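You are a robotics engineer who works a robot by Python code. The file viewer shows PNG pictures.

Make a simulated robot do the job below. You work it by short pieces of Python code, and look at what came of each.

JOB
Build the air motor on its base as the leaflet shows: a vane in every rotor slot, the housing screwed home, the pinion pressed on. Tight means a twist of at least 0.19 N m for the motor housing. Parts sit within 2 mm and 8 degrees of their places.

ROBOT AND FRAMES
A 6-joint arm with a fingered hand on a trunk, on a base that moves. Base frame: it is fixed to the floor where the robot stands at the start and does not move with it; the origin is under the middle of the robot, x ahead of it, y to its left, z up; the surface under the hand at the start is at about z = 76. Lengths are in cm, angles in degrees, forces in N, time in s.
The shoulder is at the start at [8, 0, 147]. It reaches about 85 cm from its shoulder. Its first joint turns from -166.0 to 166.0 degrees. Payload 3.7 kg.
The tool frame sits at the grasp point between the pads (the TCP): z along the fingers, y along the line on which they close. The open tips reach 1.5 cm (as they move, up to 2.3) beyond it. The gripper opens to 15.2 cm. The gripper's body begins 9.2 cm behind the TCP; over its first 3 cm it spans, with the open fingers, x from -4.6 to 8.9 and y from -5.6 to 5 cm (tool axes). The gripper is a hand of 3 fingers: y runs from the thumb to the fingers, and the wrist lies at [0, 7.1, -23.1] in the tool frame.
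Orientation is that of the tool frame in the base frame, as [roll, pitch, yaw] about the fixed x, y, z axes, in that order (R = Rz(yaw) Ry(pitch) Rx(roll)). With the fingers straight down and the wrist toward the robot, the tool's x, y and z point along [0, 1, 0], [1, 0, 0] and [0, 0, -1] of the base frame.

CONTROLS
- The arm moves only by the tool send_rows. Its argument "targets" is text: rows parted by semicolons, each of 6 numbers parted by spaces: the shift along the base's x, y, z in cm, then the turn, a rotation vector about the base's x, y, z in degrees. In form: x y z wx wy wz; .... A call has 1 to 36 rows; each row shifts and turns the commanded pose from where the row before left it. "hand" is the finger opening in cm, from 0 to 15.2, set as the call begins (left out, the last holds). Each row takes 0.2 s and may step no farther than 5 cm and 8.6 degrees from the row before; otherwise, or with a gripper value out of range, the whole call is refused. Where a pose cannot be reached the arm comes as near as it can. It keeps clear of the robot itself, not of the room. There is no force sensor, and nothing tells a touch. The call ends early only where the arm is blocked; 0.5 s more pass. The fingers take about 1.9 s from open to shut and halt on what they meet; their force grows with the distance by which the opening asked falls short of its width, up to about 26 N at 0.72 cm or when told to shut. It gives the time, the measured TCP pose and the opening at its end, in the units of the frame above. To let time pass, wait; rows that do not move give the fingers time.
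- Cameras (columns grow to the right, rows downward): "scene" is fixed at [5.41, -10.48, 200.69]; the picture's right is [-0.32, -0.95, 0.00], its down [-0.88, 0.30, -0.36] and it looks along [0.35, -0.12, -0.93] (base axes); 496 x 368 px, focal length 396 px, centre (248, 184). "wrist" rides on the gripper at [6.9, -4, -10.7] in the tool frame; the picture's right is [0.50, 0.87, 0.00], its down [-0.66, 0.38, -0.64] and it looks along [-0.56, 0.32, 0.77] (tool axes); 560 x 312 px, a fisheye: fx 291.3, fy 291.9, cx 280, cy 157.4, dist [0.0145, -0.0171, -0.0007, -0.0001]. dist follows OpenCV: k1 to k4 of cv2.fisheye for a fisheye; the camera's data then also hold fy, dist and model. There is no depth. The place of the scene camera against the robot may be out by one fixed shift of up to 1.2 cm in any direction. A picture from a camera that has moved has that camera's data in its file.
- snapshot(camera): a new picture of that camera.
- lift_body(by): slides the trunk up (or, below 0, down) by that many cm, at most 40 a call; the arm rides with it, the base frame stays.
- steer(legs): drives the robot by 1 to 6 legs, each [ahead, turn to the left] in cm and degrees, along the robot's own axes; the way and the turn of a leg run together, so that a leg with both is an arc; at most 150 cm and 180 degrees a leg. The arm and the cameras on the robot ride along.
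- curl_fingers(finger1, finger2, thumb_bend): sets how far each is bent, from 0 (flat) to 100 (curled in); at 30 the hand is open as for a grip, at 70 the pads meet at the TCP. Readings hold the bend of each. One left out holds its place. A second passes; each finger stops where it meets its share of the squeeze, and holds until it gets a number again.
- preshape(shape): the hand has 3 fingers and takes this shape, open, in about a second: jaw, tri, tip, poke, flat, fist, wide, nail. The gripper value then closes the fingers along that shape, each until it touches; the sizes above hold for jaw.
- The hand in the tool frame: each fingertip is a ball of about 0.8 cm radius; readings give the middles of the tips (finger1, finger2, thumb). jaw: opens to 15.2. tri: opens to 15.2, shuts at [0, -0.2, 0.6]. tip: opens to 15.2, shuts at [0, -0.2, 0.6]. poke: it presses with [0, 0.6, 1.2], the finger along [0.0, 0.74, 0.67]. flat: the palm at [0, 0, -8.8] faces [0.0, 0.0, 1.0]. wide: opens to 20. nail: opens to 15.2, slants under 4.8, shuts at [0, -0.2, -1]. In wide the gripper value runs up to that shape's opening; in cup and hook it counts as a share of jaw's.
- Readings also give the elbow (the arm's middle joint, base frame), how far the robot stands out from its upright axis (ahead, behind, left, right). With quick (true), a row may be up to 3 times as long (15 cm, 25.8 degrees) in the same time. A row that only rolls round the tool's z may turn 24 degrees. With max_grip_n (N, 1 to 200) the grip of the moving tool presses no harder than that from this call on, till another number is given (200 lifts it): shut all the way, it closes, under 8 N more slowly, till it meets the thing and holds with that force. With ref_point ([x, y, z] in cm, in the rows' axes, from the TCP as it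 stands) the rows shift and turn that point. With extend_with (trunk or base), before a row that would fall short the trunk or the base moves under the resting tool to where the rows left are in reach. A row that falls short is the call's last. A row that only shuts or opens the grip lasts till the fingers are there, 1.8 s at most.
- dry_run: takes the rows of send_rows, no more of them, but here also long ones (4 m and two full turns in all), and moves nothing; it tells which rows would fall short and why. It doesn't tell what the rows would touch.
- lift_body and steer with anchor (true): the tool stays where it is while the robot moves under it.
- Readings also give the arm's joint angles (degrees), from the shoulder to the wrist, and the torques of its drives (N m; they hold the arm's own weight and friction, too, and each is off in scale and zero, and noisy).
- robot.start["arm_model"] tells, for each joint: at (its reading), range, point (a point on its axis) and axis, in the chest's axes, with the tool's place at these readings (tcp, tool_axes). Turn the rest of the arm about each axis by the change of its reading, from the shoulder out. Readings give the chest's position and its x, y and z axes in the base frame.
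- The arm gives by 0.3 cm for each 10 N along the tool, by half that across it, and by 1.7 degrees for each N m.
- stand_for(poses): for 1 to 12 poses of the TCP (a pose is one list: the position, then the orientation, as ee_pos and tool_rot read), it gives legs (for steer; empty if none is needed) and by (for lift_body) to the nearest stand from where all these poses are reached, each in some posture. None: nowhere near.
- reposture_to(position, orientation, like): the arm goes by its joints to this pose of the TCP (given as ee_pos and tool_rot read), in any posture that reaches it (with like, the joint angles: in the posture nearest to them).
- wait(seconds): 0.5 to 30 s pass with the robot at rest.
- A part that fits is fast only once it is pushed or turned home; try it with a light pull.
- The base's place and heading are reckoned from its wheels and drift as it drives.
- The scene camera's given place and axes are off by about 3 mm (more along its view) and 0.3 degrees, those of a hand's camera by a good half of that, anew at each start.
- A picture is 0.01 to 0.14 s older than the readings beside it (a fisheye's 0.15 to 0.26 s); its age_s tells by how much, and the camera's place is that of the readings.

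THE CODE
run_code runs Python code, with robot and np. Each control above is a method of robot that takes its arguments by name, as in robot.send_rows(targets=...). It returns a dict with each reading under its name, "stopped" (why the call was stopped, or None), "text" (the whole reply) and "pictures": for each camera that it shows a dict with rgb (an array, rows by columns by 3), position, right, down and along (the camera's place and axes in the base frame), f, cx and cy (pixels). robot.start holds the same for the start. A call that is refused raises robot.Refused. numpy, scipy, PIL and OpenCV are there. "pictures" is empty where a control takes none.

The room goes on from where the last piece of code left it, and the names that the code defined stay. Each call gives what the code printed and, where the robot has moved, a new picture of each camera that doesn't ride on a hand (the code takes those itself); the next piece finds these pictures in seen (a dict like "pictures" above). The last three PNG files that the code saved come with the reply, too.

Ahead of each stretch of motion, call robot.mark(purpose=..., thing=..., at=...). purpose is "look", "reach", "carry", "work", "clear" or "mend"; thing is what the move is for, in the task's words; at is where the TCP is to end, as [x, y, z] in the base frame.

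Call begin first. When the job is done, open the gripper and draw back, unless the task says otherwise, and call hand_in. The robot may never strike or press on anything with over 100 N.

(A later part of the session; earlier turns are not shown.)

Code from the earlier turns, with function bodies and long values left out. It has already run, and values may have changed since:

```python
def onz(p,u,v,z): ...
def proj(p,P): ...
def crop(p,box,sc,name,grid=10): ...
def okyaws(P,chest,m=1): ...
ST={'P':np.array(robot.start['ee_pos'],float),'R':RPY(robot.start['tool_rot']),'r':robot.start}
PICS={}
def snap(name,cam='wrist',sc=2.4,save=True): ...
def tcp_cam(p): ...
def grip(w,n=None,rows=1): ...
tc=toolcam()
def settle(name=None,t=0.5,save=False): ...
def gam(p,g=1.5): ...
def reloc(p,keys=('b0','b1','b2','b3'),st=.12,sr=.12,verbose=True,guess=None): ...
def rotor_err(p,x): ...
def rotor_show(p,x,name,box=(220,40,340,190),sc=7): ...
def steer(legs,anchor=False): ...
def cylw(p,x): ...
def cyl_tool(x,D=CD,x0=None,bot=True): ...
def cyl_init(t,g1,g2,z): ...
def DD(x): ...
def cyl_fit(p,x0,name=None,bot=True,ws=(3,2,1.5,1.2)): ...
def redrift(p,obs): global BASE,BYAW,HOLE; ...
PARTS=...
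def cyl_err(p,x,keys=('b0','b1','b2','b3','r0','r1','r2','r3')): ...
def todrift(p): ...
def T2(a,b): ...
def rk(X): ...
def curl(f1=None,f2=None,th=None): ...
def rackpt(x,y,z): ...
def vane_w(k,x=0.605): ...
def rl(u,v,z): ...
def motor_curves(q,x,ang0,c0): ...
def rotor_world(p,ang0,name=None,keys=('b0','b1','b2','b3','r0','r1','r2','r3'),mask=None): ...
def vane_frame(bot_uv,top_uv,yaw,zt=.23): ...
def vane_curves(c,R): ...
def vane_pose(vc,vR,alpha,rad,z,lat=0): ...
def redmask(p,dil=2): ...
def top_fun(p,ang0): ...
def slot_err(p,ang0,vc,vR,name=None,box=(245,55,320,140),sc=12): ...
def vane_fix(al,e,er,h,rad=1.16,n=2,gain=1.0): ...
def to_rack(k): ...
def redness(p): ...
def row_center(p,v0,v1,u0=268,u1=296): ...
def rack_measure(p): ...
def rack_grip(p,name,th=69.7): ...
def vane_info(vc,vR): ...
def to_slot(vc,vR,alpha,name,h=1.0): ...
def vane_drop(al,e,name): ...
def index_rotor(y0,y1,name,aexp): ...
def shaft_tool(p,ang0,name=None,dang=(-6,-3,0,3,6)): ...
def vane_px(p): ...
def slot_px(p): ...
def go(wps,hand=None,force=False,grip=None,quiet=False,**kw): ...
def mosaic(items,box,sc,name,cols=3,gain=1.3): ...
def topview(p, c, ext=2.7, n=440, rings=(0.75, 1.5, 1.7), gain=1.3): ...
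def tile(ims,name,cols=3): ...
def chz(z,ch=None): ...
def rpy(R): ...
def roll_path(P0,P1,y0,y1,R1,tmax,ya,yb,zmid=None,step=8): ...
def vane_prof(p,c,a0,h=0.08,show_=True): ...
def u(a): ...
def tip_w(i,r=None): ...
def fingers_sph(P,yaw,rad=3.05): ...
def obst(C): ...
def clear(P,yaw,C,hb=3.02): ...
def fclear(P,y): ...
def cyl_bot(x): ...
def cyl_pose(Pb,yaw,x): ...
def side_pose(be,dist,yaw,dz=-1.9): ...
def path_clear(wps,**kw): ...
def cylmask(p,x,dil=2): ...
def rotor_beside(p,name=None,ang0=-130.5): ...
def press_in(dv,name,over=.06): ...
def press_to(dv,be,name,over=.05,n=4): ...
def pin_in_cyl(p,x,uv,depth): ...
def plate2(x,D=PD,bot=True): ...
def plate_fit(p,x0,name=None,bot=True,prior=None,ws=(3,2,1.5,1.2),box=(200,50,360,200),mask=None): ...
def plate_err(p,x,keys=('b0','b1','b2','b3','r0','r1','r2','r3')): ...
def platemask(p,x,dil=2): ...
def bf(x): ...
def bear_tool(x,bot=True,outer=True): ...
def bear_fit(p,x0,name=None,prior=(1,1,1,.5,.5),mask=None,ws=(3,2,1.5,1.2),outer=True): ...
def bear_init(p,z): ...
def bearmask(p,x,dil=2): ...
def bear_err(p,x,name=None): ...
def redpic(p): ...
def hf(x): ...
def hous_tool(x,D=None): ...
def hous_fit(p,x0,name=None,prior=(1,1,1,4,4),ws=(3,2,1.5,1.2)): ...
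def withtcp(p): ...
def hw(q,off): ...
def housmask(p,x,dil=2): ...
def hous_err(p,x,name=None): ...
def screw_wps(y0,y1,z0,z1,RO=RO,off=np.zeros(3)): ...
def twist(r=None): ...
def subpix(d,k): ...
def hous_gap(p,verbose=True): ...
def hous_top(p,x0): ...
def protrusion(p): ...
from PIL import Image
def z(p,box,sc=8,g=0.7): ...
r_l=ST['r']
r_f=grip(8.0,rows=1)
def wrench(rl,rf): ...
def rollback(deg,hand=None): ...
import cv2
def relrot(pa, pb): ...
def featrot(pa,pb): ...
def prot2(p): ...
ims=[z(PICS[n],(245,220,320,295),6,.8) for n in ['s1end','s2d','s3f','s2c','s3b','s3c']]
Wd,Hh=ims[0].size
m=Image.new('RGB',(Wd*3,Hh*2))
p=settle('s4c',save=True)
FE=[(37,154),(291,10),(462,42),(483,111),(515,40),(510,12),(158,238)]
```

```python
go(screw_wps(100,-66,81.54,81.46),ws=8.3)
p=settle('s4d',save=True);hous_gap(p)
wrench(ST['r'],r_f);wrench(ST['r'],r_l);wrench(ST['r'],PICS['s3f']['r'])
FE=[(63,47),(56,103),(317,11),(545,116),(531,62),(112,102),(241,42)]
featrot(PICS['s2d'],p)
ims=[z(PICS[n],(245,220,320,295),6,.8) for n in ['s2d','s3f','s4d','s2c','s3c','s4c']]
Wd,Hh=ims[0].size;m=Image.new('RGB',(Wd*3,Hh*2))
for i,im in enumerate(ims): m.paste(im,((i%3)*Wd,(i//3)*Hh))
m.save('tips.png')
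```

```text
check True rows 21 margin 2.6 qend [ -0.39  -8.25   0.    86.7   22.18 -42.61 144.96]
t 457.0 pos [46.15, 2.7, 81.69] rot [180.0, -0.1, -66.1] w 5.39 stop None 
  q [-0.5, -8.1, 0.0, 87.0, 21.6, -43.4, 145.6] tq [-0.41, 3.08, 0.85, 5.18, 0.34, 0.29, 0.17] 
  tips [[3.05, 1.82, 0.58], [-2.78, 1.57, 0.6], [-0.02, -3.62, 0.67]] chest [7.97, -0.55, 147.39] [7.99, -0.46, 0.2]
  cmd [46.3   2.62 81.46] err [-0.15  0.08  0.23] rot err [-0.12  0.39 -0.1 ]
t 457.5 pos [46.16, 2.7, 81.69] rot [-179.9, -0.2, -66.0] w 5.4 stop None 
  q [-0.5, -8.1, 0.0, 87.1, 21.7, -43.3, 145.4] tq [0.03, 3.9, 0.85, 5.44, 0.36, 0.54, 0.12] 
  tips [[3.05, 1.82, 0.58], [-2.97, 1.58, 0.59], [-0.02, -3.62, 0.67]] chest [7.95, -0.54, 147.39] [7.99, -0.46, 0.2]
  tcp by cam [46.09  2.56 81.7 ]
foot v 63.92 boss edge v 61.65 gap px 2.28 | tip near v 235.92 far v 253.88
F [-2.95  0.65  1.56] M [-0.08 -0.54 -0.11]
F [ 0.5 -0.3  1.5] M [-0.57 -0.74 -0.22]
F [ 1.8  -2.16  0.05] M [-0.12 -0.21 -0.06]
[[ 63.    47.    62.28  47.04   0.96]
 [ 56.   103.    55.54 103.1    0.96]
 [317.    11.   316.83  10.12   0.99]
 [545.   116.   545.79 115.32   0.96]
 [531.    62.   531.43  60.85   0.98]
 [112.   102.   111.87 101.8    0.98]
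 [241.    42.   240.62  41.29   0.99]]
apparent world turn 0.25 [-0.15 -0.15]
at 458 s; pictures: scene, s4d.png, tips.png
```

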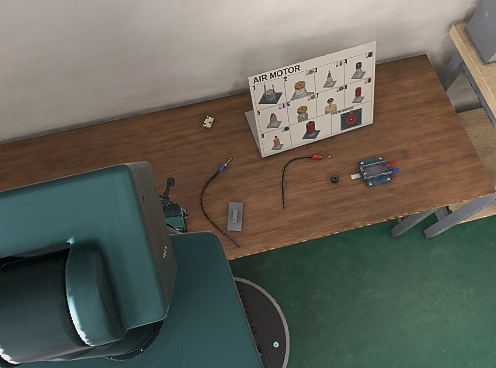

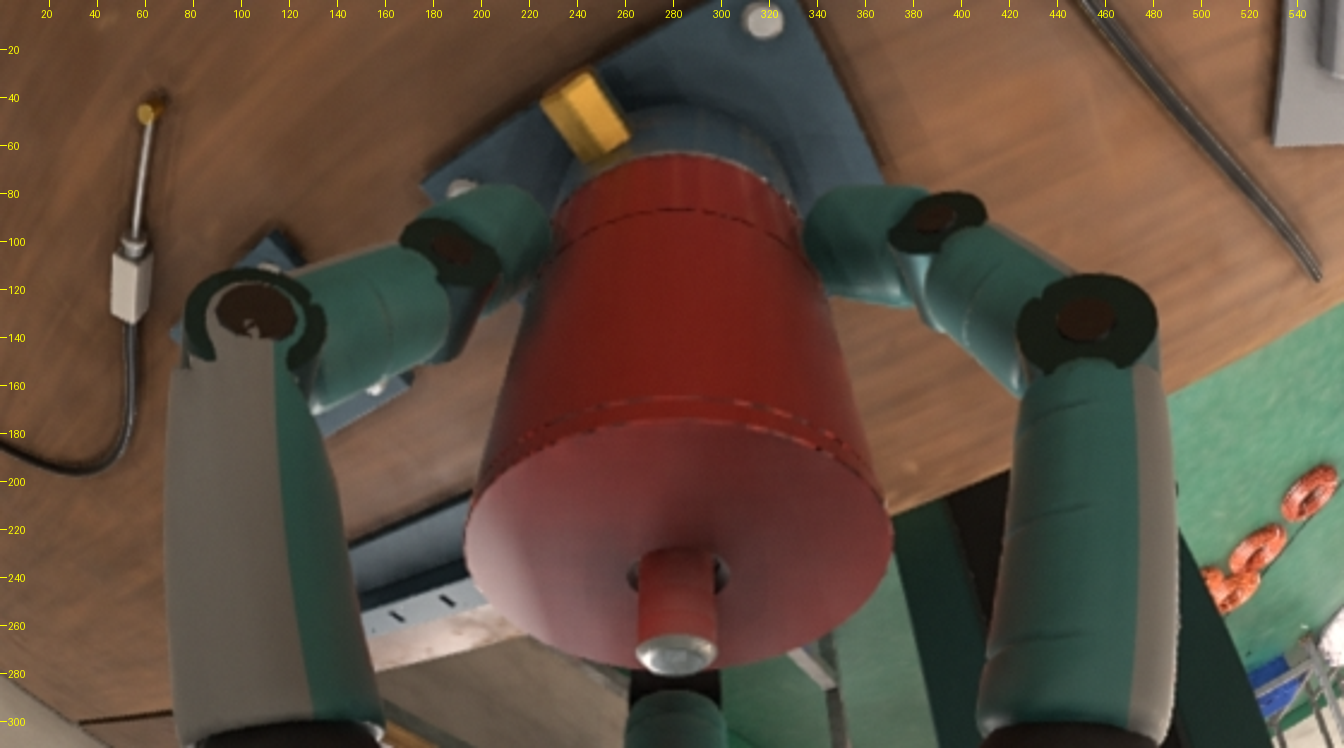

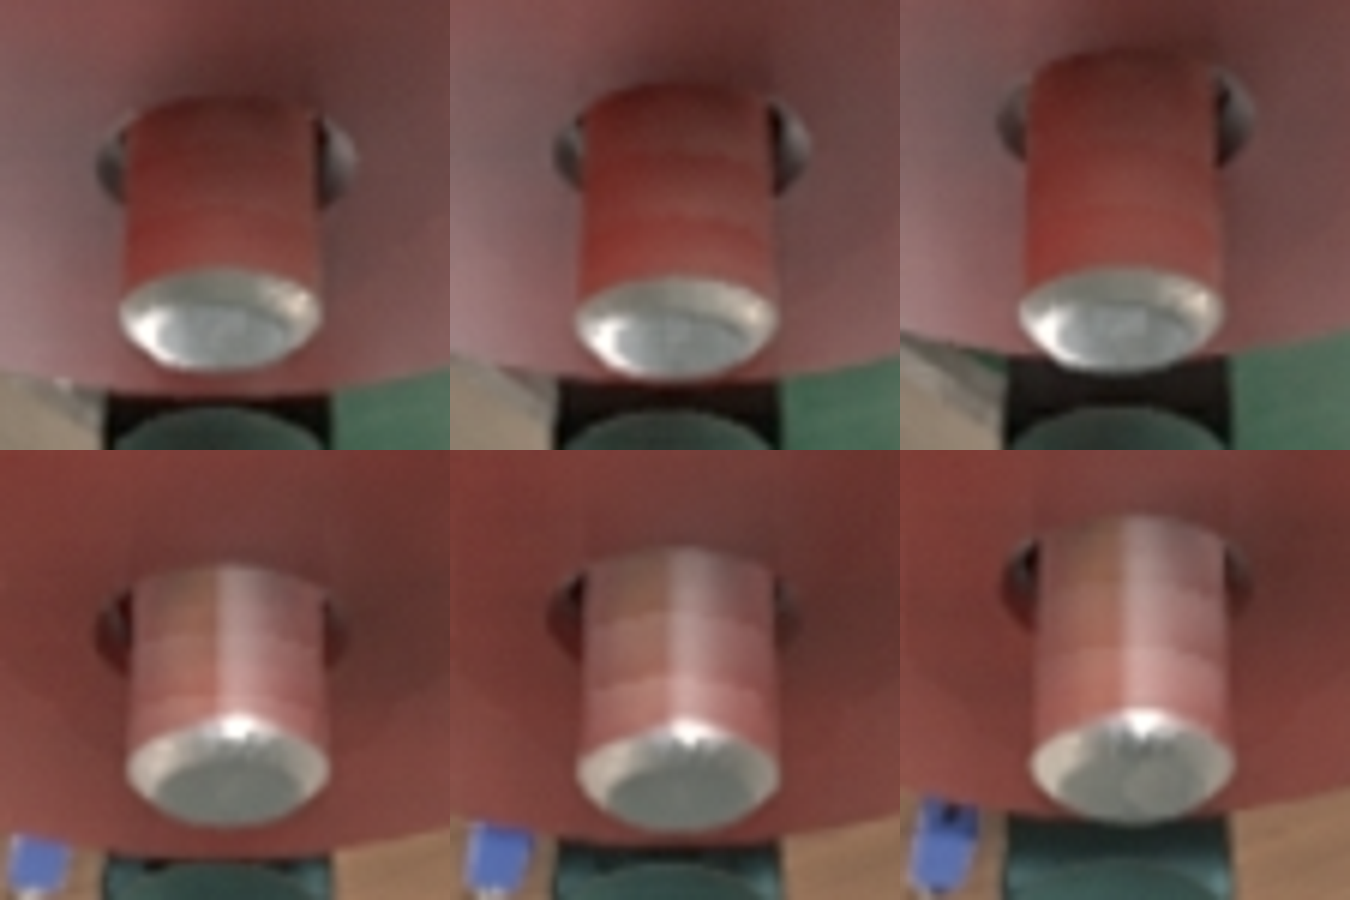

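```python
robot.mark(purpose='work',thing='motor housing',at=[46.3,2.62,81.42])
rf5=rollback(328,hand=8.0)
grip(0,10,rows=1)
p=snap('s5b',save=False);hous_gap(p)
go(screw_wps(262,100,81.46,81.40),ws=8.3)
p=settle('s5c',save=True);hous_gap(p)
wrench(ST['r'],PICS['s2c']['r']);wrench(ST['r'],PICS['s3c']['r']);wrench(ST['r'],PICS['s4c']['r'])
FE=[(37,154),(291,10),(462,42),(483,111),(515,40),(510,12),(158,238)]
featrot(PICS['s2c'],p)
ims=[z(PICS[n],(245,215,320,290),6,.8) for n in ['s3c','s4c','s5c']]+[z(PICS[n],(245,40,320,115),6,.8) for n in ['s3c','s4c','s5c']]
Wd,Hh=ims[0].size;m=Image.new('RGB',(Wd*3,Hh*2))
for i,im in enumerate(ims): m.paste(im,((i%3)*Wd,(i//3)*Hh))
m.save('tips.png')
```

```text
check True rows 17 margin 3.2 qend [  -9.84   -8.23    0.     86.73  -17.77  -40.88 -152.4 ]
t 462.5 pos [46.17, 2.59, 81.75] rot [-180.0, -0.1, -98.1] w 7.9 stop None 
  q [-9.9, -8.2, 0.0, 87.5, -17.4, -42.0, -152.9] tq [0.59, 3.95, 0.72, 5.24, -0.2, 0.57, 0.09] 
  tips [[4.11, 2.42, 0.63], [-4.08, 2.39, 0.65], [0.01, -4.76, 0.63]] chest [7.92, -0.52, 147.39] [7.99, -0.46, 0.2]
t 464.0 pos [46.19, 2.61, 81.74] rot [-180.0, -0.1, -98.0] w 5.39 stop None 
  q [-9.9, -8.2, 0.0, 87.4, -17.4, -42.0, -152.9] tq [0.49, 4.36, 0.95, 4.68, -0.05, 0.51, 0.06] 
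  tips [[3.04, 1.84, 0.61], [-3.02, 1.69, 0.61], [0.06, -3.58, 0.6]] chest [8.02, -0.49, 147.45] [7.99, -0.46, 0.2]
foot v 63.63 boss edge v 61.43 gap px 2.20 | tip near v 227.27 far v 251.25
check True rows 21 margin 3.4 qend [  -6.32   18.22    0.     53.03   -2.3  -111.59   -3.6 ]
t 468.7 pos [46.21, 2.69, 81.73] rot [-180.0, -0.2, 100.7] w 5.23 stop None 
  q [-6.4, 17.2, 0.0, 55.7, -2.6, -112.9, -4.3] tq [1.12, 9.18, 0.89, 3.2, -0.02, -0.92, 0.3] 
  tips [[2.99, 1.75, 0.6], [-3.12, 1.85, 0.5], [-0.01, -3.34, 0.62]] chest [8.07, -0.51, 147.45] [7.99, -0.46, 0.2]
  cmd [46.3   2.62 81.4 ] err [-0.09  0.07  0.33] rot err [ 0.12 -0.38  0.7 ]
t 469.2 pos [46.22, 2.68, 81.74] rot [-180.0, -0.2, 100.7] w 5.19 stop None 
  q [-6.4, 17.2, 0.0, 55.8, -2.6, -112.9, -4.4] tq [0.6, 8.6, 0.89, 3.84, -0.08, -0.82, 0.38] 
  tips [[2.99, 1.75, 0.6], [-3.12, 1.85, 0.5], [-0.01, -3.34, 0.62]] chest [8.06, -0.5, 147.45] [7.99, -0.46, 0.2]
  tcp by cam [46.18  2.58 81.69]
foot v 68.90 boss edge v 66.41 gap px 2.49 | tip near v 228.17 far v 256.35
F [-1.93 -2.59  4.88] M [-0.07 -1.7  -0.15]
F [-6.23 -3.12  4.2 ] M [ 0.01 -2.28 -0.15]
F [ 0.03 -1.75  0.31] M [-0.04 -1.12 -0.22]
[[ 37.   154.    37.36 152.71   0.99]
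 [291.    10.   293.95  12.52   0.96]
 [462.    42.   462.1   45.81   0.98]
 [483.   111.   482.17 114.17   0.94]
 [515.    40.   515.11  43.41   0.99]
 [510.    12.   510.14  16.34   0.99]
 [158.   238.   158.2  237.91   0.98]]
apparent world turn 0.51 [0.05 0.17]
at 469 s; pictures: scene, s5c.png, tips.png
```

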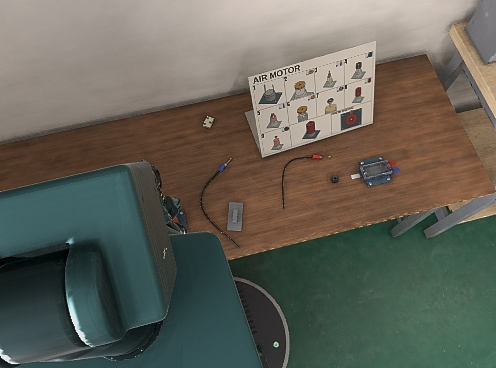

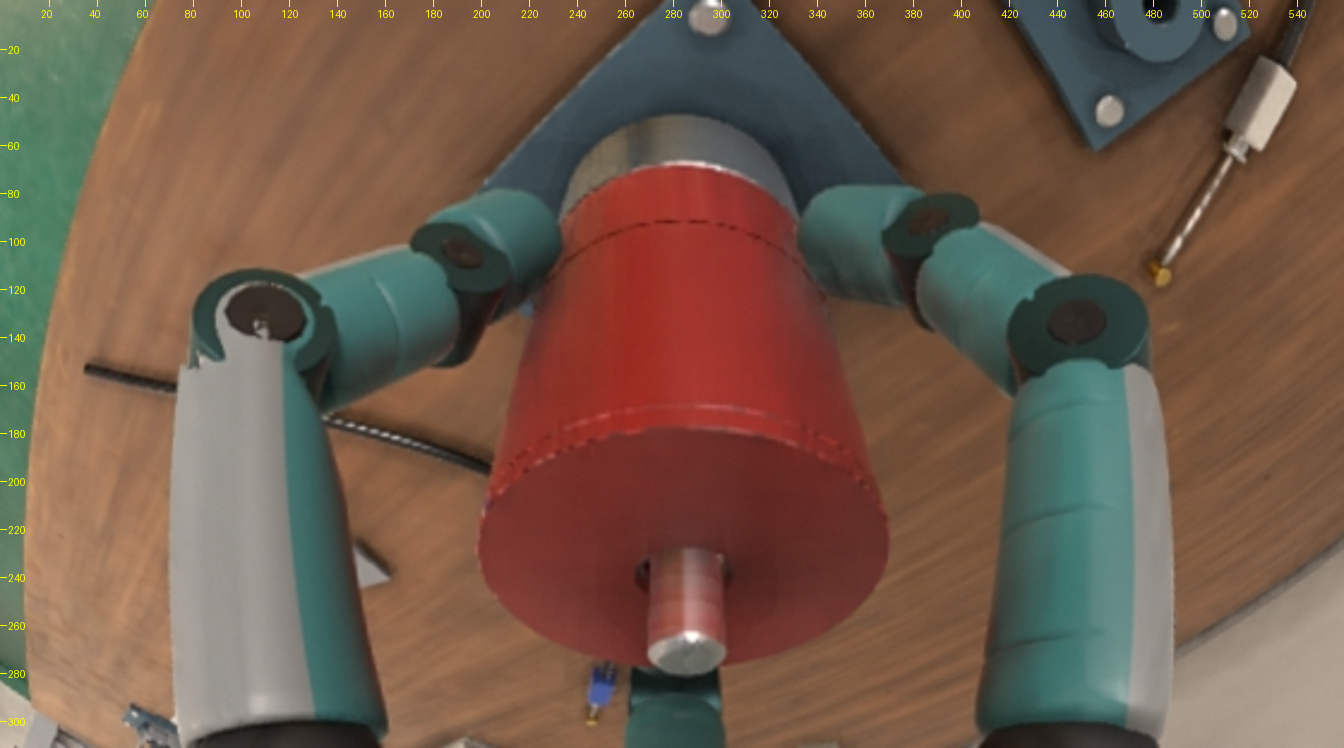

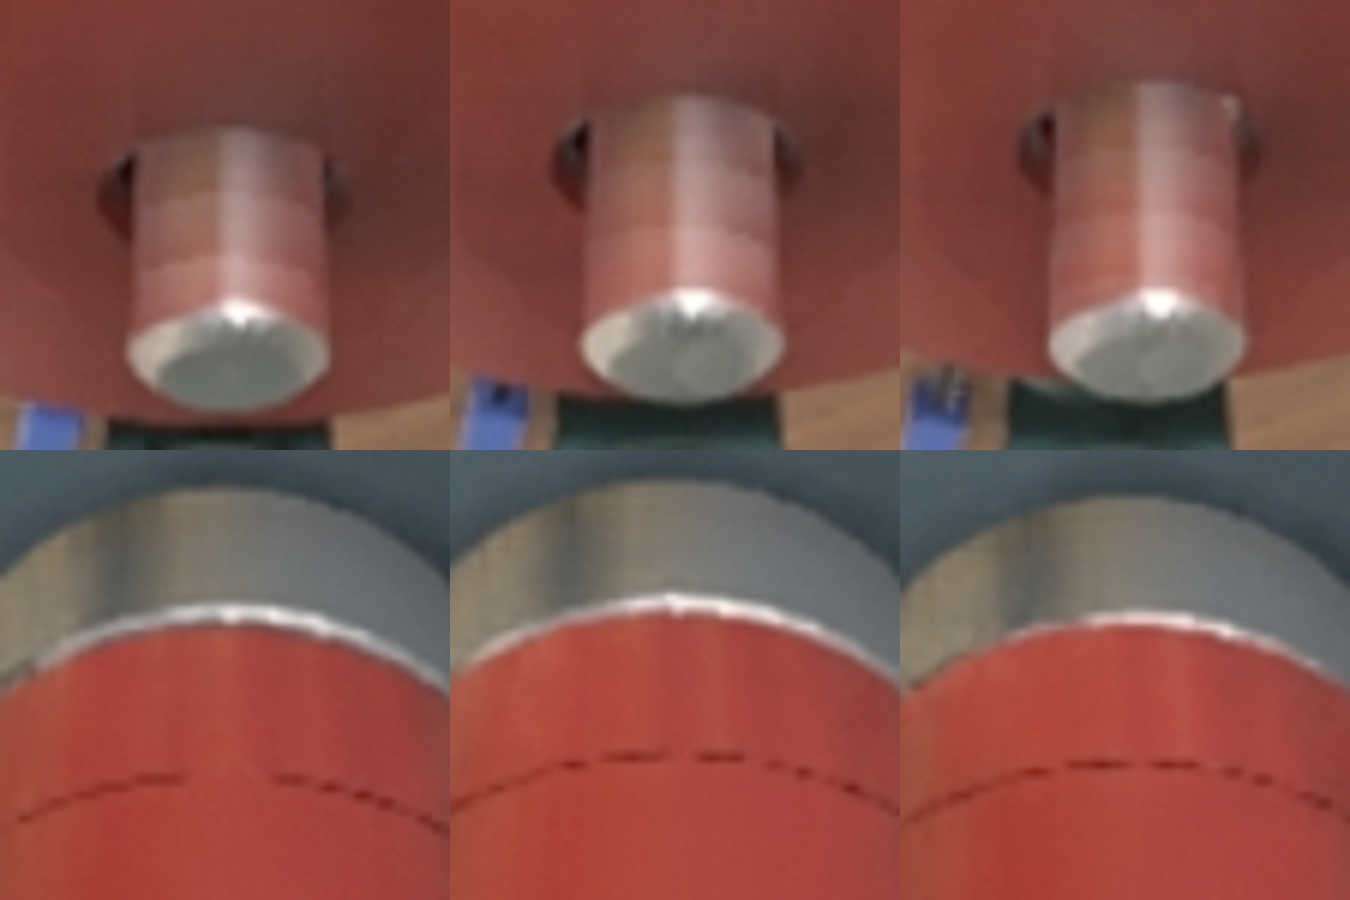

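```python
robot.mark(purpose='work',thing='motor housing',at=[46.3,2.62,81.45])
grip(0,16,rows=2)
go(screw_wps(100,76,81.42,81.45),ws=4.5)
rs=[ST['r']]
p=settle('s5d',save=True);rs.append(ST['r']);hous_gap(p)
ims=[z(PICS[n],(245,215,320,290),6,.8) for n in ['s4c','s5c','s5d']]+[z(PICS[n],(245,40,320,115),6,.8) for n in ['s4c','s5c','s5d']]
Wd,Hh=ims[0].size;m=Image.new('RGB',(Wd*3,Hh*2))
for i,im in enumerate(ims): m.paste(im,((i%3)*Wd,(i//3)*Hh))
m.save('tips.png')
```

```text
t 470.1 pos [46.22, 2.68, 81.72] rot [-180.0, -0.2, 100.7] w 5.19 stop None 
  q [-6.4, 17.2, 0.0, 55.7, -2.7, -112.8, -4.4] tq [0.63, 9.49, 0.77, 3.94, 0.01, -0.84, 0.33] 
  tips [[2.99, 1.75, 0.6], [-3.12, 1.85, 0.5], [-0.01, -3.34, 0.62]] chest [8.06, -0.49, 147.45] [7.99, -0.46, 0.2]
check True rows 7 margin 3.3 qend [  -1.76   17.26    0.     54.67   11.11 -110.84   16.18]
t 472.0 pos [46.27, 2.7, 81.78] rot [-179.8, -0.2, 77.2] w 5.24 stop None 
  q [-2.1, 16.7, 0.0, 56.4, 10.7, -112.0, 15.7] tq [0.18, 8.15, 0.81, 2.78, 0.71, -1.02, 0.48] 
  tips [[2.85, 1.69, 0.65], [-3.12, 1.85, 0.5], [-0.01, -3.34, 0.62]] chest [8.07, -0.51, 147.46] [7.99, -0.46, 0.2]
  cmd [46.3   2.62 81.45] err [-0.03  0.08  0.33] rot err [ 0.   -0.21  1.2 ]
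t 472.5 pos [46.28, 2.7, 81.78] rot [-179.8, -0.3, 77.1] w 5.24 stop None 
  q [-2.1, 16.7, 0.0, 56.5, 10.8, -112.0, 15.7] tq [0.5, 7.69, 0.73, 3.06, 0.65, -1.01, 0.43] 
  tips [[2.85, 1.69, 0.65], [-3.12, 1.85, 0.5], [-0.01, -3.34, 0.62]] chest [8.04, -0.48, 147.49] [7.99, -0.46, 0.2]
  tcp by cam [46.15  2.61 81.85]
foot v 69.80 boss edge v 66.87 gap px 2.94 | tip near v 228.08 far v 253.92
at 472 s; pictures: scene, s5d.png, tips.png
```

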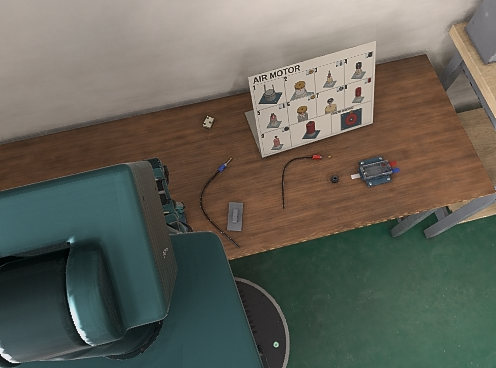

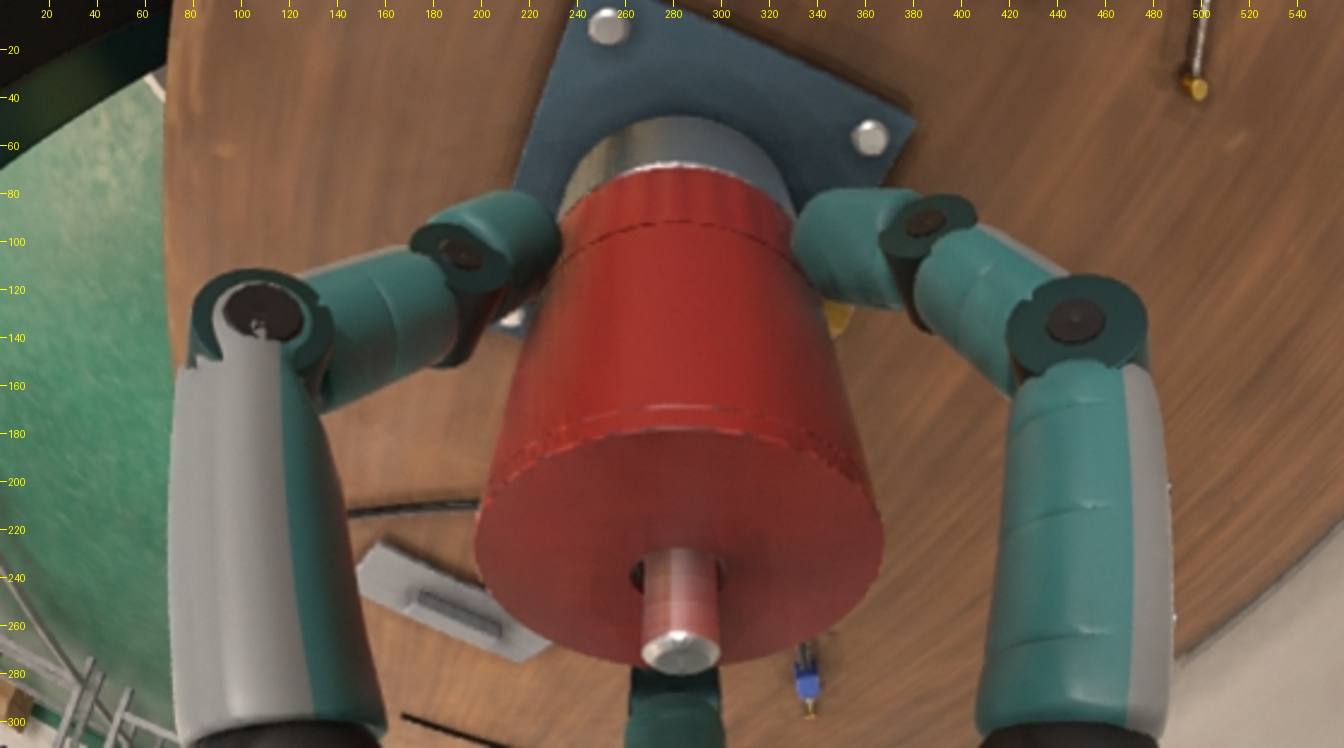

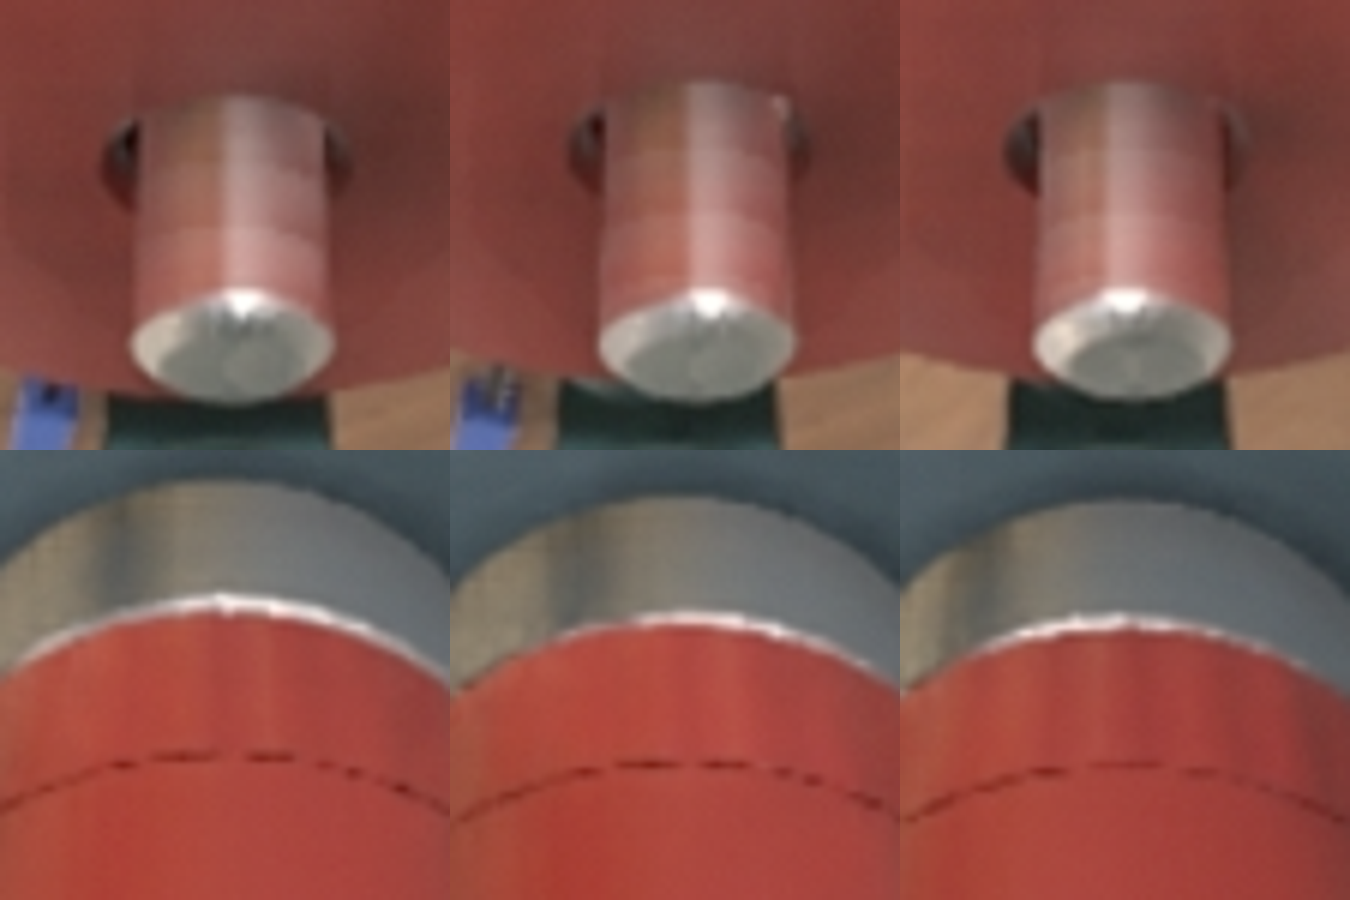

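```python
robot.mark(purpose='clear',thing='motor housing',at=[46.3,2.62,81.45])
ro=[grip(9.0,rows=1)]
p=settle('s5e',save=True);ro.append(ST['r'])
def avg(rs): 
    return {'joint angles':rs[-1]['joint angles'],'joint torques':np.mean([r['joint torques'] for r in rs],0)}
wrench(avg(rs),avg(ro))
print('yaw under load',rs[-1]['tool_rot'],'free',ro[-1]['tool_rot'])
FE=[(253,10),(362,56),(498,37),(190,255),(176,301),(335,283),(93,63)]
featrot(PICS['s5d'],p)
```

```text
t 473.8 pos [46.17, 2.75, 81.86] rot [-179.7, -0.3, 76.1] w 8.86 stop None 
  q [-1.9, 16.6, 0.0, 56.7, 11.3, -111.9, 16.5] tq [0.18, 9.91, 0.82, 3.79, 0.21, -0.47, 0.05] 
  tips [[4.62, 2.58, 0.57], [-4.58, 2.59, 0.58], [0.03, -5.28, 0.6]] chest [7.98, -0.47, 147.5] [7.99, -0.46, 0.2]
t 474.3 pos [46.19, 2.75, 81.87] rot [-179.7, -0.3, 76.1] w 8.88 stop None 
  q [-2.0, 16.6, 0.0, 56.7, 11.3, -111.9, 16.5] tq [0.22, 9.59, 0.89, 3.92, 0.2, -0.46, 0.07] 
  tips [[4.59, 2.7, 0.55], [-4.63, 2.61, 0.52], [0.03, -5.28, 0.6]] chest [7.98, -0.47, 147.5] [7.99, -0.46, 0.2]
  tcp by cam [46.14  2.76 81.79]
F [-2.93  1.18  0.15] M [ 0.01 -0.02 -0.59]
yaw under load [-179.8, -0.3, 77.1] free [-179.7, -0.3, 76.1]
[[253.    10.   253.98  11.44   0.93]
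 [362.    56.   363.01  55.73   0.97]
 [498.    37.   498.66  34.78   0.95]
 [190.   255.   190.7  255.2    0.99]
 [335.   283.   339.01 282.6    0.95]
 [ 93.    63.    94.58  66.36   0.95]]
apparent world turn -0.31 [0.04 0.22]
at 474 s; pictures: scene, s5e.png
```

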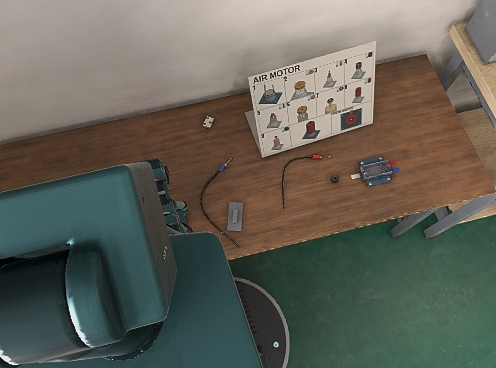

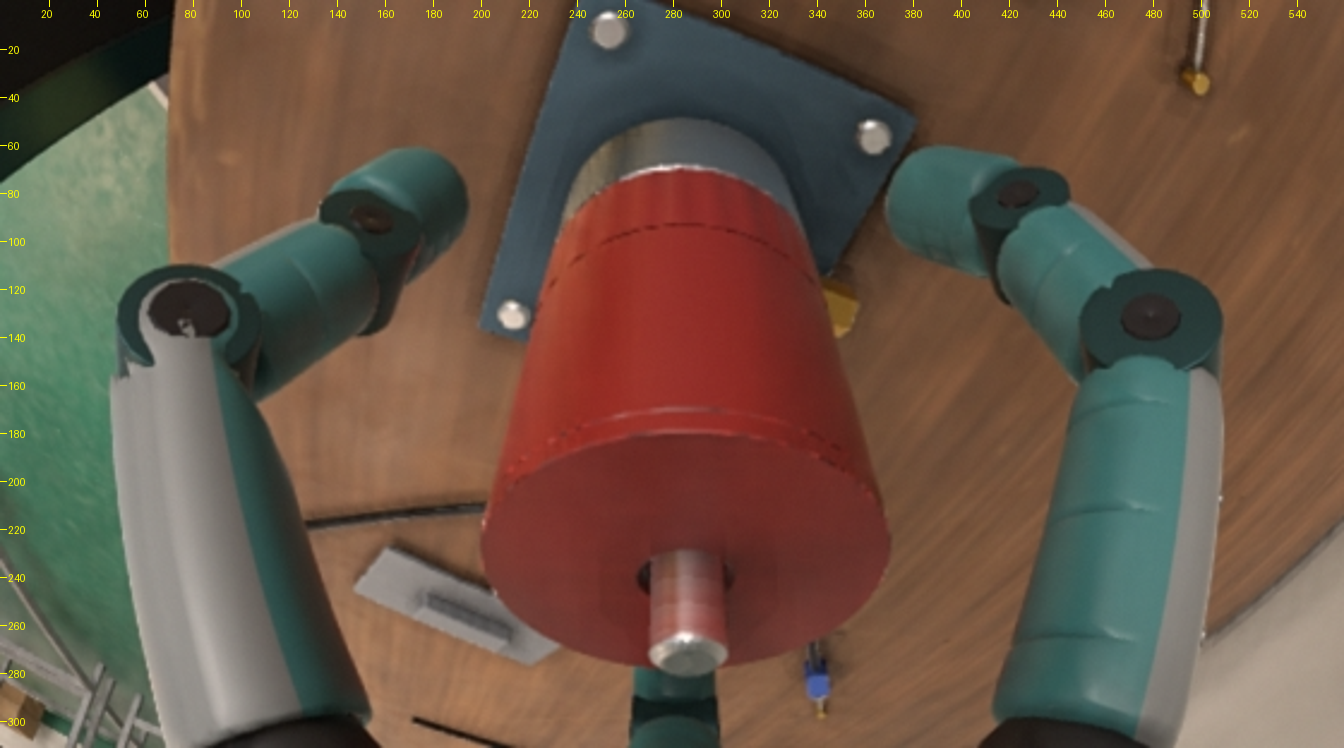

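```python
p=PICS['s5e'];q=reloc(p)
y=hous_top(p,[0.1,0,-5.2,0,0]);P,R=tcp_cam(q);print('top in tool',y,'world',P+R@y[:3],'tcp',P)
print(PARTS)
sc=snap('sc_pin',cam='scene',save=False)
crop(sc,(290,140,410,210),10,'scpin.png')
# earlier hand-camera pictures that show the pinion
Pp=np.array([43.2,-53.8,77.])
c=[]
for n,pp in PICS.items():
    if pp.get('model')=='fisheye':
        try: uv=proj(pp,Pp)[0]
        except Exception: continue
        d=Pp-np.array(pp['position'])
        if 5<uv[0]<555 and 5<uv[1]<307 and d@np.array(pp['along'])>0: c.append((np.linalg.norm(d),n,uv))
for x in sorted(c,key=lambda x:x[0])[:10]: print(x)
for ch in (147.5,):
    for zz in (82,83,84,86,88,90,92,95,100): print(zz,okyaws(np.array([46.3,2.62,zz]),chz(ch)))
```

```text
reloc ['b0', 'b2', 'b3'] [-0.17  0.   -0.12 -0.01  0.03 -0.01] res px [-0.19  0.11  0.01 -0.27  0.14  0.09]
top in tool [ 0.02  0.08 -5.2   0.55 -1.26] world [46.07  2.73 86.87] tcp [45.97  2.76 81.68]
{'pl1': array([60.64, -5.37, 76.85]), 'bearing': array([ 48.53, -39.68,  76.82]), 'pinion': array([ 43.22, -53.76,  77.5 ]), 'housing': array([75.51,  9.39, 76.1 ])}
(np.float64(17.637513997159576), 'w163', array([15.94, 26.03]))
(np.float64(17.69011305786371), 'w161', array([21.15, 24.83]))
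(np.float64(22.465840736549342), 'w17', array([ 77.27, 214.56]))
(np.float64(22.495835170093155), 'w16', array([ 76.85, 214.46]))
(np.float64(22.72643174807695), 'w15', array([ 78.01, 213.19]))
(np.float64(22.79478229771015), 'w6', array([ 79.44, 202.86]))
(np.float64(22.79478229771015), 'w6b', array([ 79.44, 202.86]))
(np.float64(22.819677911837413), 'w10', array([ 79.32, 200.  ]))
(np.float64(22.84216495868988), 'w11', array([ 82.37, 204.17]))
(np.float64(22.865049748469826), 'w18', array([ 81.59, 205.83]))
82 [(-70, 270)]
83 [(-70, 60), (130, 270)]
84 [(-70, 50), (140, 270)]
86 [(-70, 40), (150, 270)]
88 [(-70, 30), (160, 270)]
90 [(-70, 20), (170, 260)]
92 [(-70, 10), (180, 260)]
95 [(-70, 10), (190, 260)]
100 [(-70, -10), (200, 260)]
at 474 s; pictures: scpin.png
```

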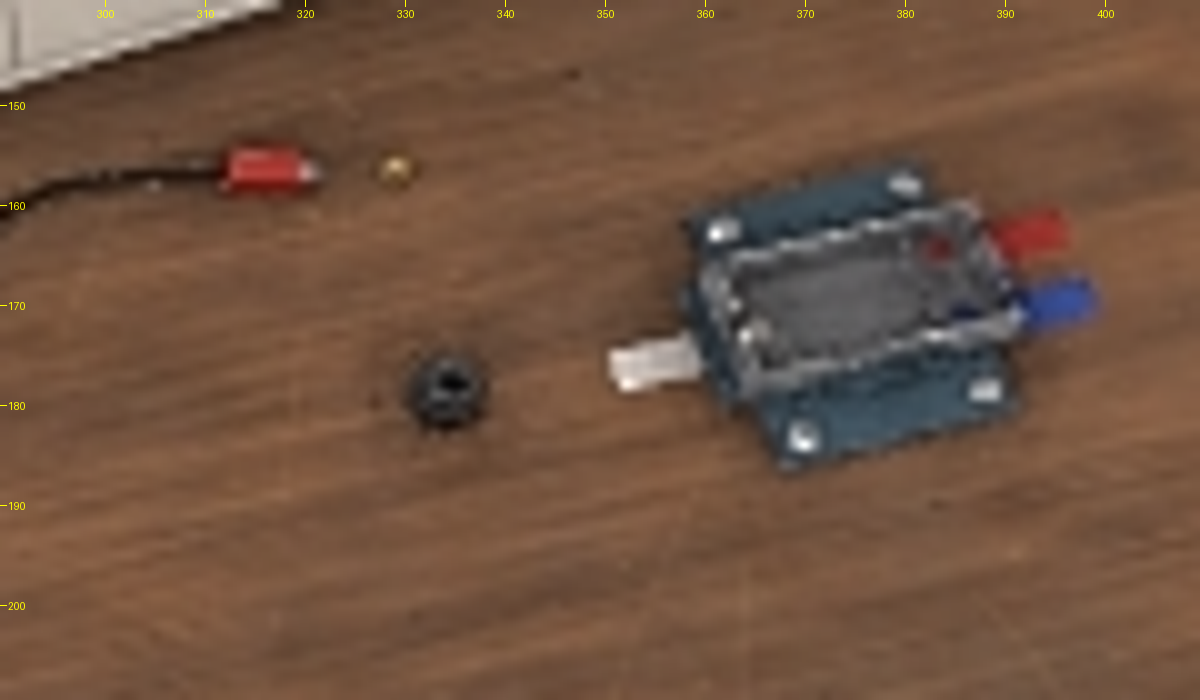

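```python
for x in sorted(c,key=lambda x:x[0])[:40]: print(x[1],round(x[0],1),x[2],PICS[x[1]]['r']['robot x, y, heading'] if 'r' in PICS[x[1]] else None)
ims=[z(PICS['w163'],(0,0,70,60),8,.6),z(PICS['w161'],(0,0,70,60),8,.6)]
Wd,Hh=ims[0].size;m=Image.new('RGB',(Wd*2,Hh))
for i,im in enumerate(ims): m.paste(im,(i*Wd,0))
m.save('pin1.png')
gam(PICS['w163'],(0,0,560,312),2.4,'pin2.png') if False else crop(PICS['w163'],(0,0,560,312),2.4,'pin2.png',grid=20)
for uv,zz in [((334.3,178),77.4),((351,176.5),78),((358,160),76.8),((368,186),76.8),((329,156),76.5),((316,156),77)]: print(uv,onz(sc,*uv,zz))
```

```text
w163 17.6 [15.94 26.03] [7.99, -0.46, 0.2]
w161 17.7 [21.15 24.83] [7.99, -0.46, 0.2]
w17 22.5 [ 77.27 214.56] [-0.16, -0.12, 0.1]
w16 22.5 [ 76.85 214.46] [-0.16, -0.12, 0.1]
w15 22.7 [ 78.01 213.19] [-0.16, -0.12, 0.1]
w6 22.8 [ 79.44 202.86] [-0.16, -0.12, 0.1]
w6b 22.8 [ 79.44 202.86] [-0.16, -0.12, 0.1]
w10 22.8 [ 79.32 200.  ] [-0.16, -0.12, 0.1]
w11 22.8 [ 82.37 204.17] [-0.16, -0.12, 0.1]
w18 22.9 [ 81.59 205.83] [-0.16, -0.12, 0.1]
w5 22.9 [ 77.13 202.49] [-0.16, -0.12, 0.1]
w9 23.1 [ 82.92 195.37] [-0.16, -0.12, 0.1]
w12 23.4 [ 84.98 195.52] [-0.16, -0.12, 0.1]
Traceback (most recent call last):
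  File "code230", line 1, in <module>
    for x in sorted(c,key=lambda x:x[0])[:40]: print(x[1],round(x[0],1),x[2],PICS[x[1]]['r']['robot x, y, heading'] if 'r' in PICS[x[1]] else None)
                                                                             ~~~~~~~~~~~~~~~^^^^^^^^^^^^^^^^^^^^^^^
KeyError: 'robot x, y, heading'
at 474 s; pictures: none, as the robot has not moved
```

```python
ims=[z(PICS['w163'],(0,0,70,60),8,.6),z(PICS['w161'],(0,0,70,60),8,.6)]
Wd,Hh=ims[0].size;m=Image.new('RGB',(Wd*2,Hh))
for i,im in enumerate(ims): m.paste(im,(i*Wd,0))
m.save('pin1.png')
crop(PICS['w163'],(0,0,560,312),2.4,'pin2.png',grid=20)
crop(PICS['w17'],(0,140,160,300),6,'pin3.png',grid=20)
for uv,zz in [((334.3,178),77.4),((351,176.5),78),((358,160),76.8),((368,186),76.8),((329,156),76.5),((316,156),77)]: print(uv,onz(sc,*uv,zz))
```

```text
(334.3, 178) [ 43.8 -54.3  77.4]
(351, 176.5) [ 42.3  -59.61  78.  ]
(358, 160) [ 47.51 -64.92  76.8 ]
(368, 186) [ 37.65 -64.07  76.8 ]
(329, 156) [ 52.26 -56.17  76.5 ]
(316, 156) [ 53.53 -51.73  77.  ]
at 474 s; pictures: pin1.png, pin2.png, pin3.png
```

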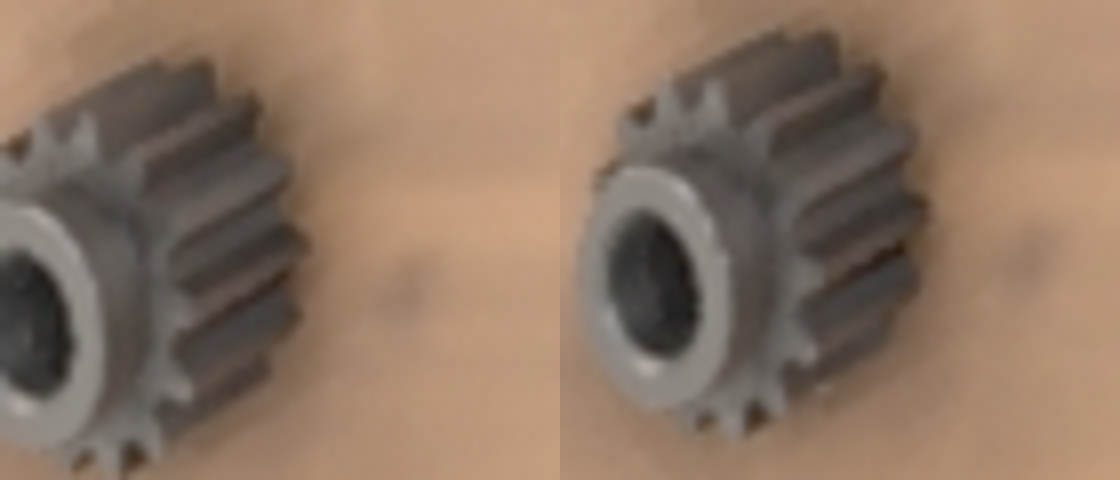

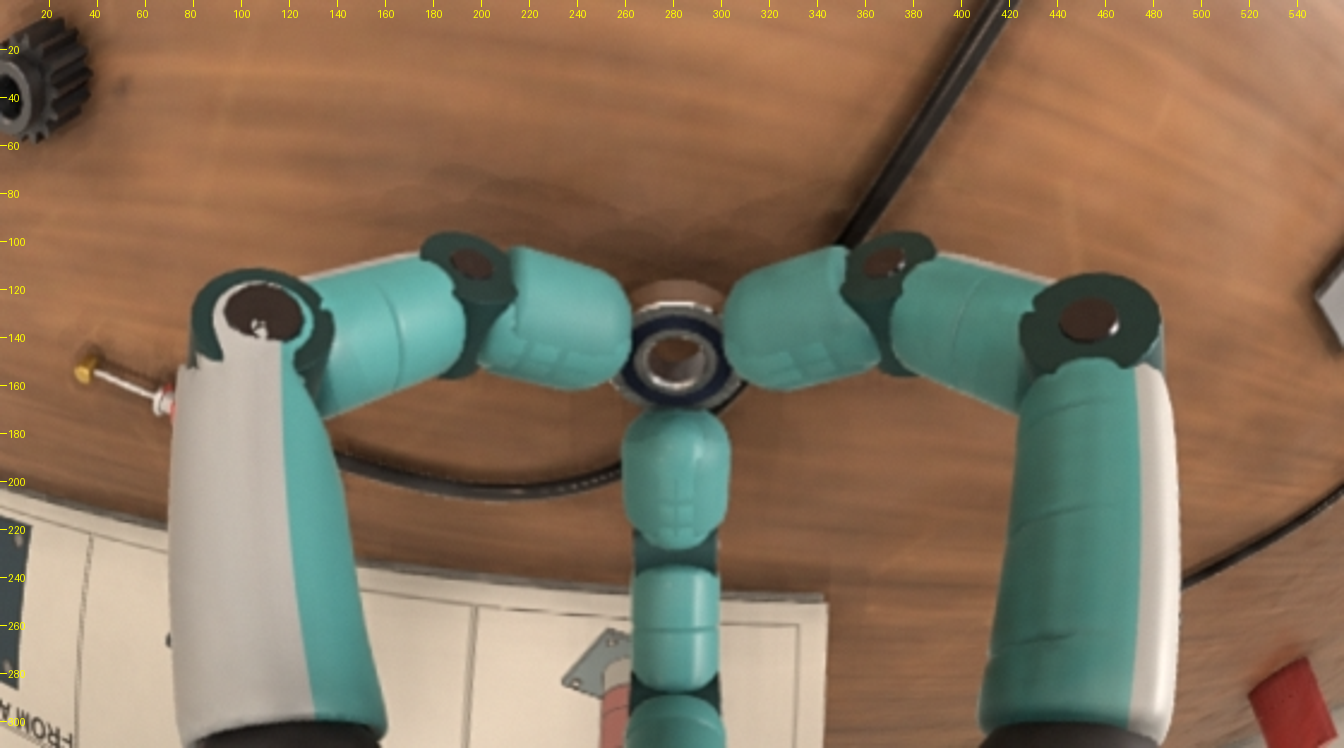

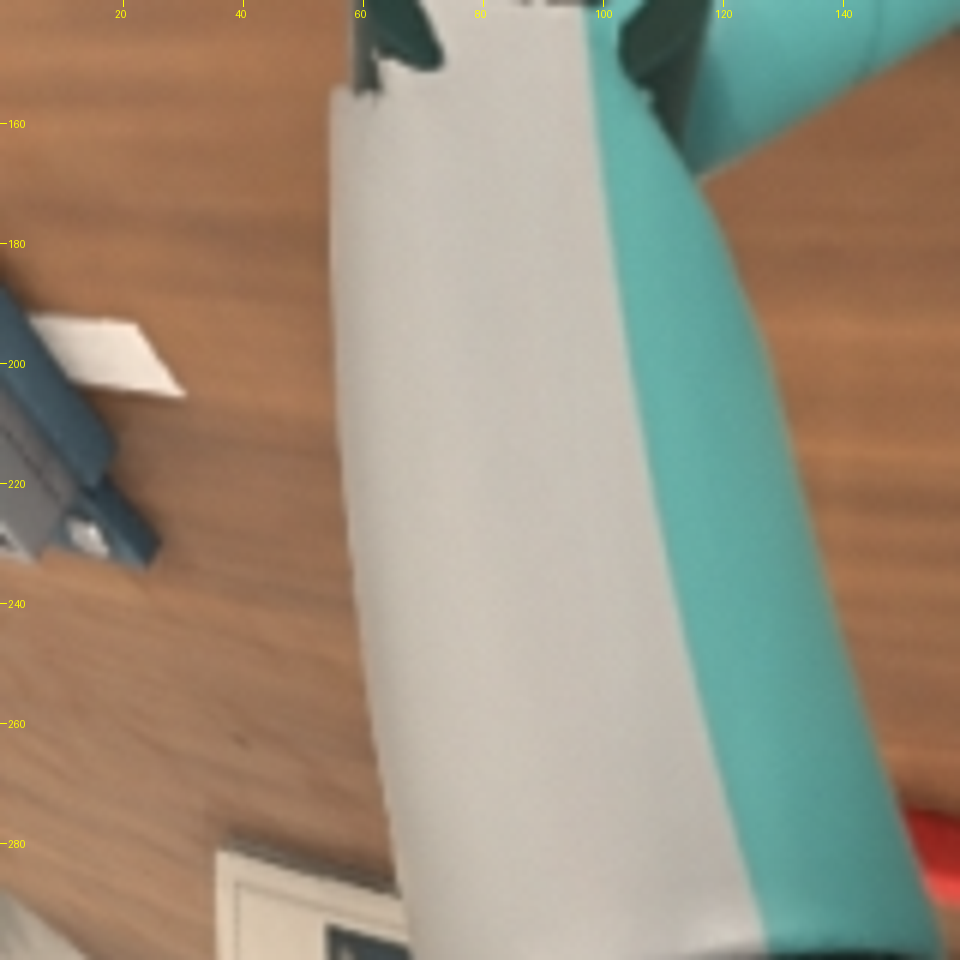

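```python
crop(sc,(240,35,385,165),8,'leaf_sc.png')
# where is the leaflet's plane, and which stored hand pictures see its last panels best
A=onz(sc,262,157,76.1);B=onz(sc,371,123,76.1);print(A,B)
cands=[]
for nm,Pq in [('p8',np.array([62,-56,82.])),('p9',np.array([62,-70,82.]))]:
    c=[]
    for n,pp in PICS.items():
        if pp.get('model')=='fisheye':
            uv=proj(pp,Pq)[0];d=Pq-np.array(pp['position'])
            if 5<uv[0]<555 and 5<uv[1]<307 and d@np.array(pp['along'])>0: c.append((round(np.linalg.norm(d),1),n,uv.round()))
    print(nm,sorted(c,key=lambda x:x[0])[:25])
import os;print([f for f in os.listdir('.') if 'leaf' in f.lower() or 'lf' in f.lower()])
```

```text
[ 59.59 -34.12  76.1 ] [ 59.63 -75.8   76.1 ]
p8 [(np.float64(26.9), 'w161', array([ 67., 288.])), (np.float64(26.9), 'w163', array([ 64., 290.])), (np.float64(27.2), 'w160', array([ 49., 254.])), (np.float64(38.4), 'w2', array([243.,  92.]))]
p9 [(np.float64(45.5), 'w7', array([ 69., 306.])), (np.float64(45.5), 'w8', array([ 68., 306.])), (np.float64(45.5), 'w13', array([ 71., 305.])), (np.float64(45.5), 'w14', array([ 71., 305.])), (np.float64(45.8), 'w2', array([162., 116.]))]
['leaf.png', 'leaf_sc.png']
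at 474 s; pictures: leaf_sc.png
```

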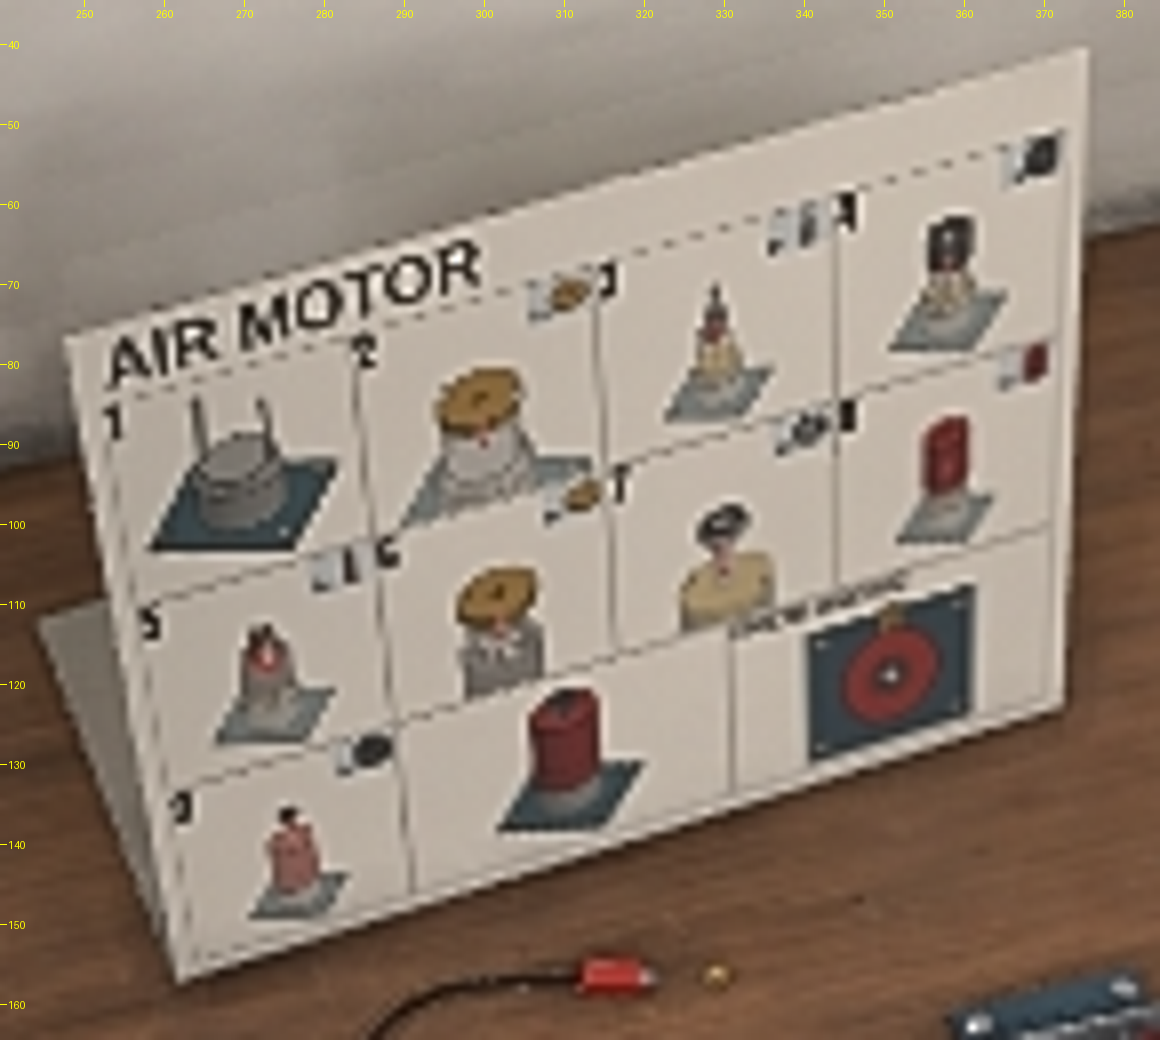

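```python
crop(PICS['w2'],(200,20,400,160),6.5,'lf_w2.png',grid=20)
c=[]
for nm,Pq in [('p9',np.array([61.3,-39,81.5])),('fin',np.array([61.8,-52,83.]))]:
    c=[]
    for n,pp in PICS.items():
        if pp.get('model')=='fisheye':
            uv=proj(pp,Pq)[0];d=Pq-np.array(pp['position'])
            if 5<uv[0]<555 and 5<uv[1]<307 and d@np.array(pp['along'])>0: c.append((float(round(np.linalg.norm(d),1)),n,uv.round().tolist()))
    print(nm,sorted(c,key=lambda x:x[0])[:25])
crop(PICS['w160'],(0,160,400,312),3.4,'lf_w160.png',grid=20)
```

```text
p9 [(22.7, 'w160', [249.0, 290.0]), (31.3, 'w3', [135.0, 259.0]), (35.2, 'w2', [372.0, 53.0]), (45.2, 'w1', [15.0, 182.0])]
fin [(24.8, 'w160', [83.0, 276.0]), (31.6, 'w3', [18.0, 208.0]), (36.3, 'w2', [270.0, 89.0])]
at 474 s; pictures: lf_w2.png, lf_w160.png
```

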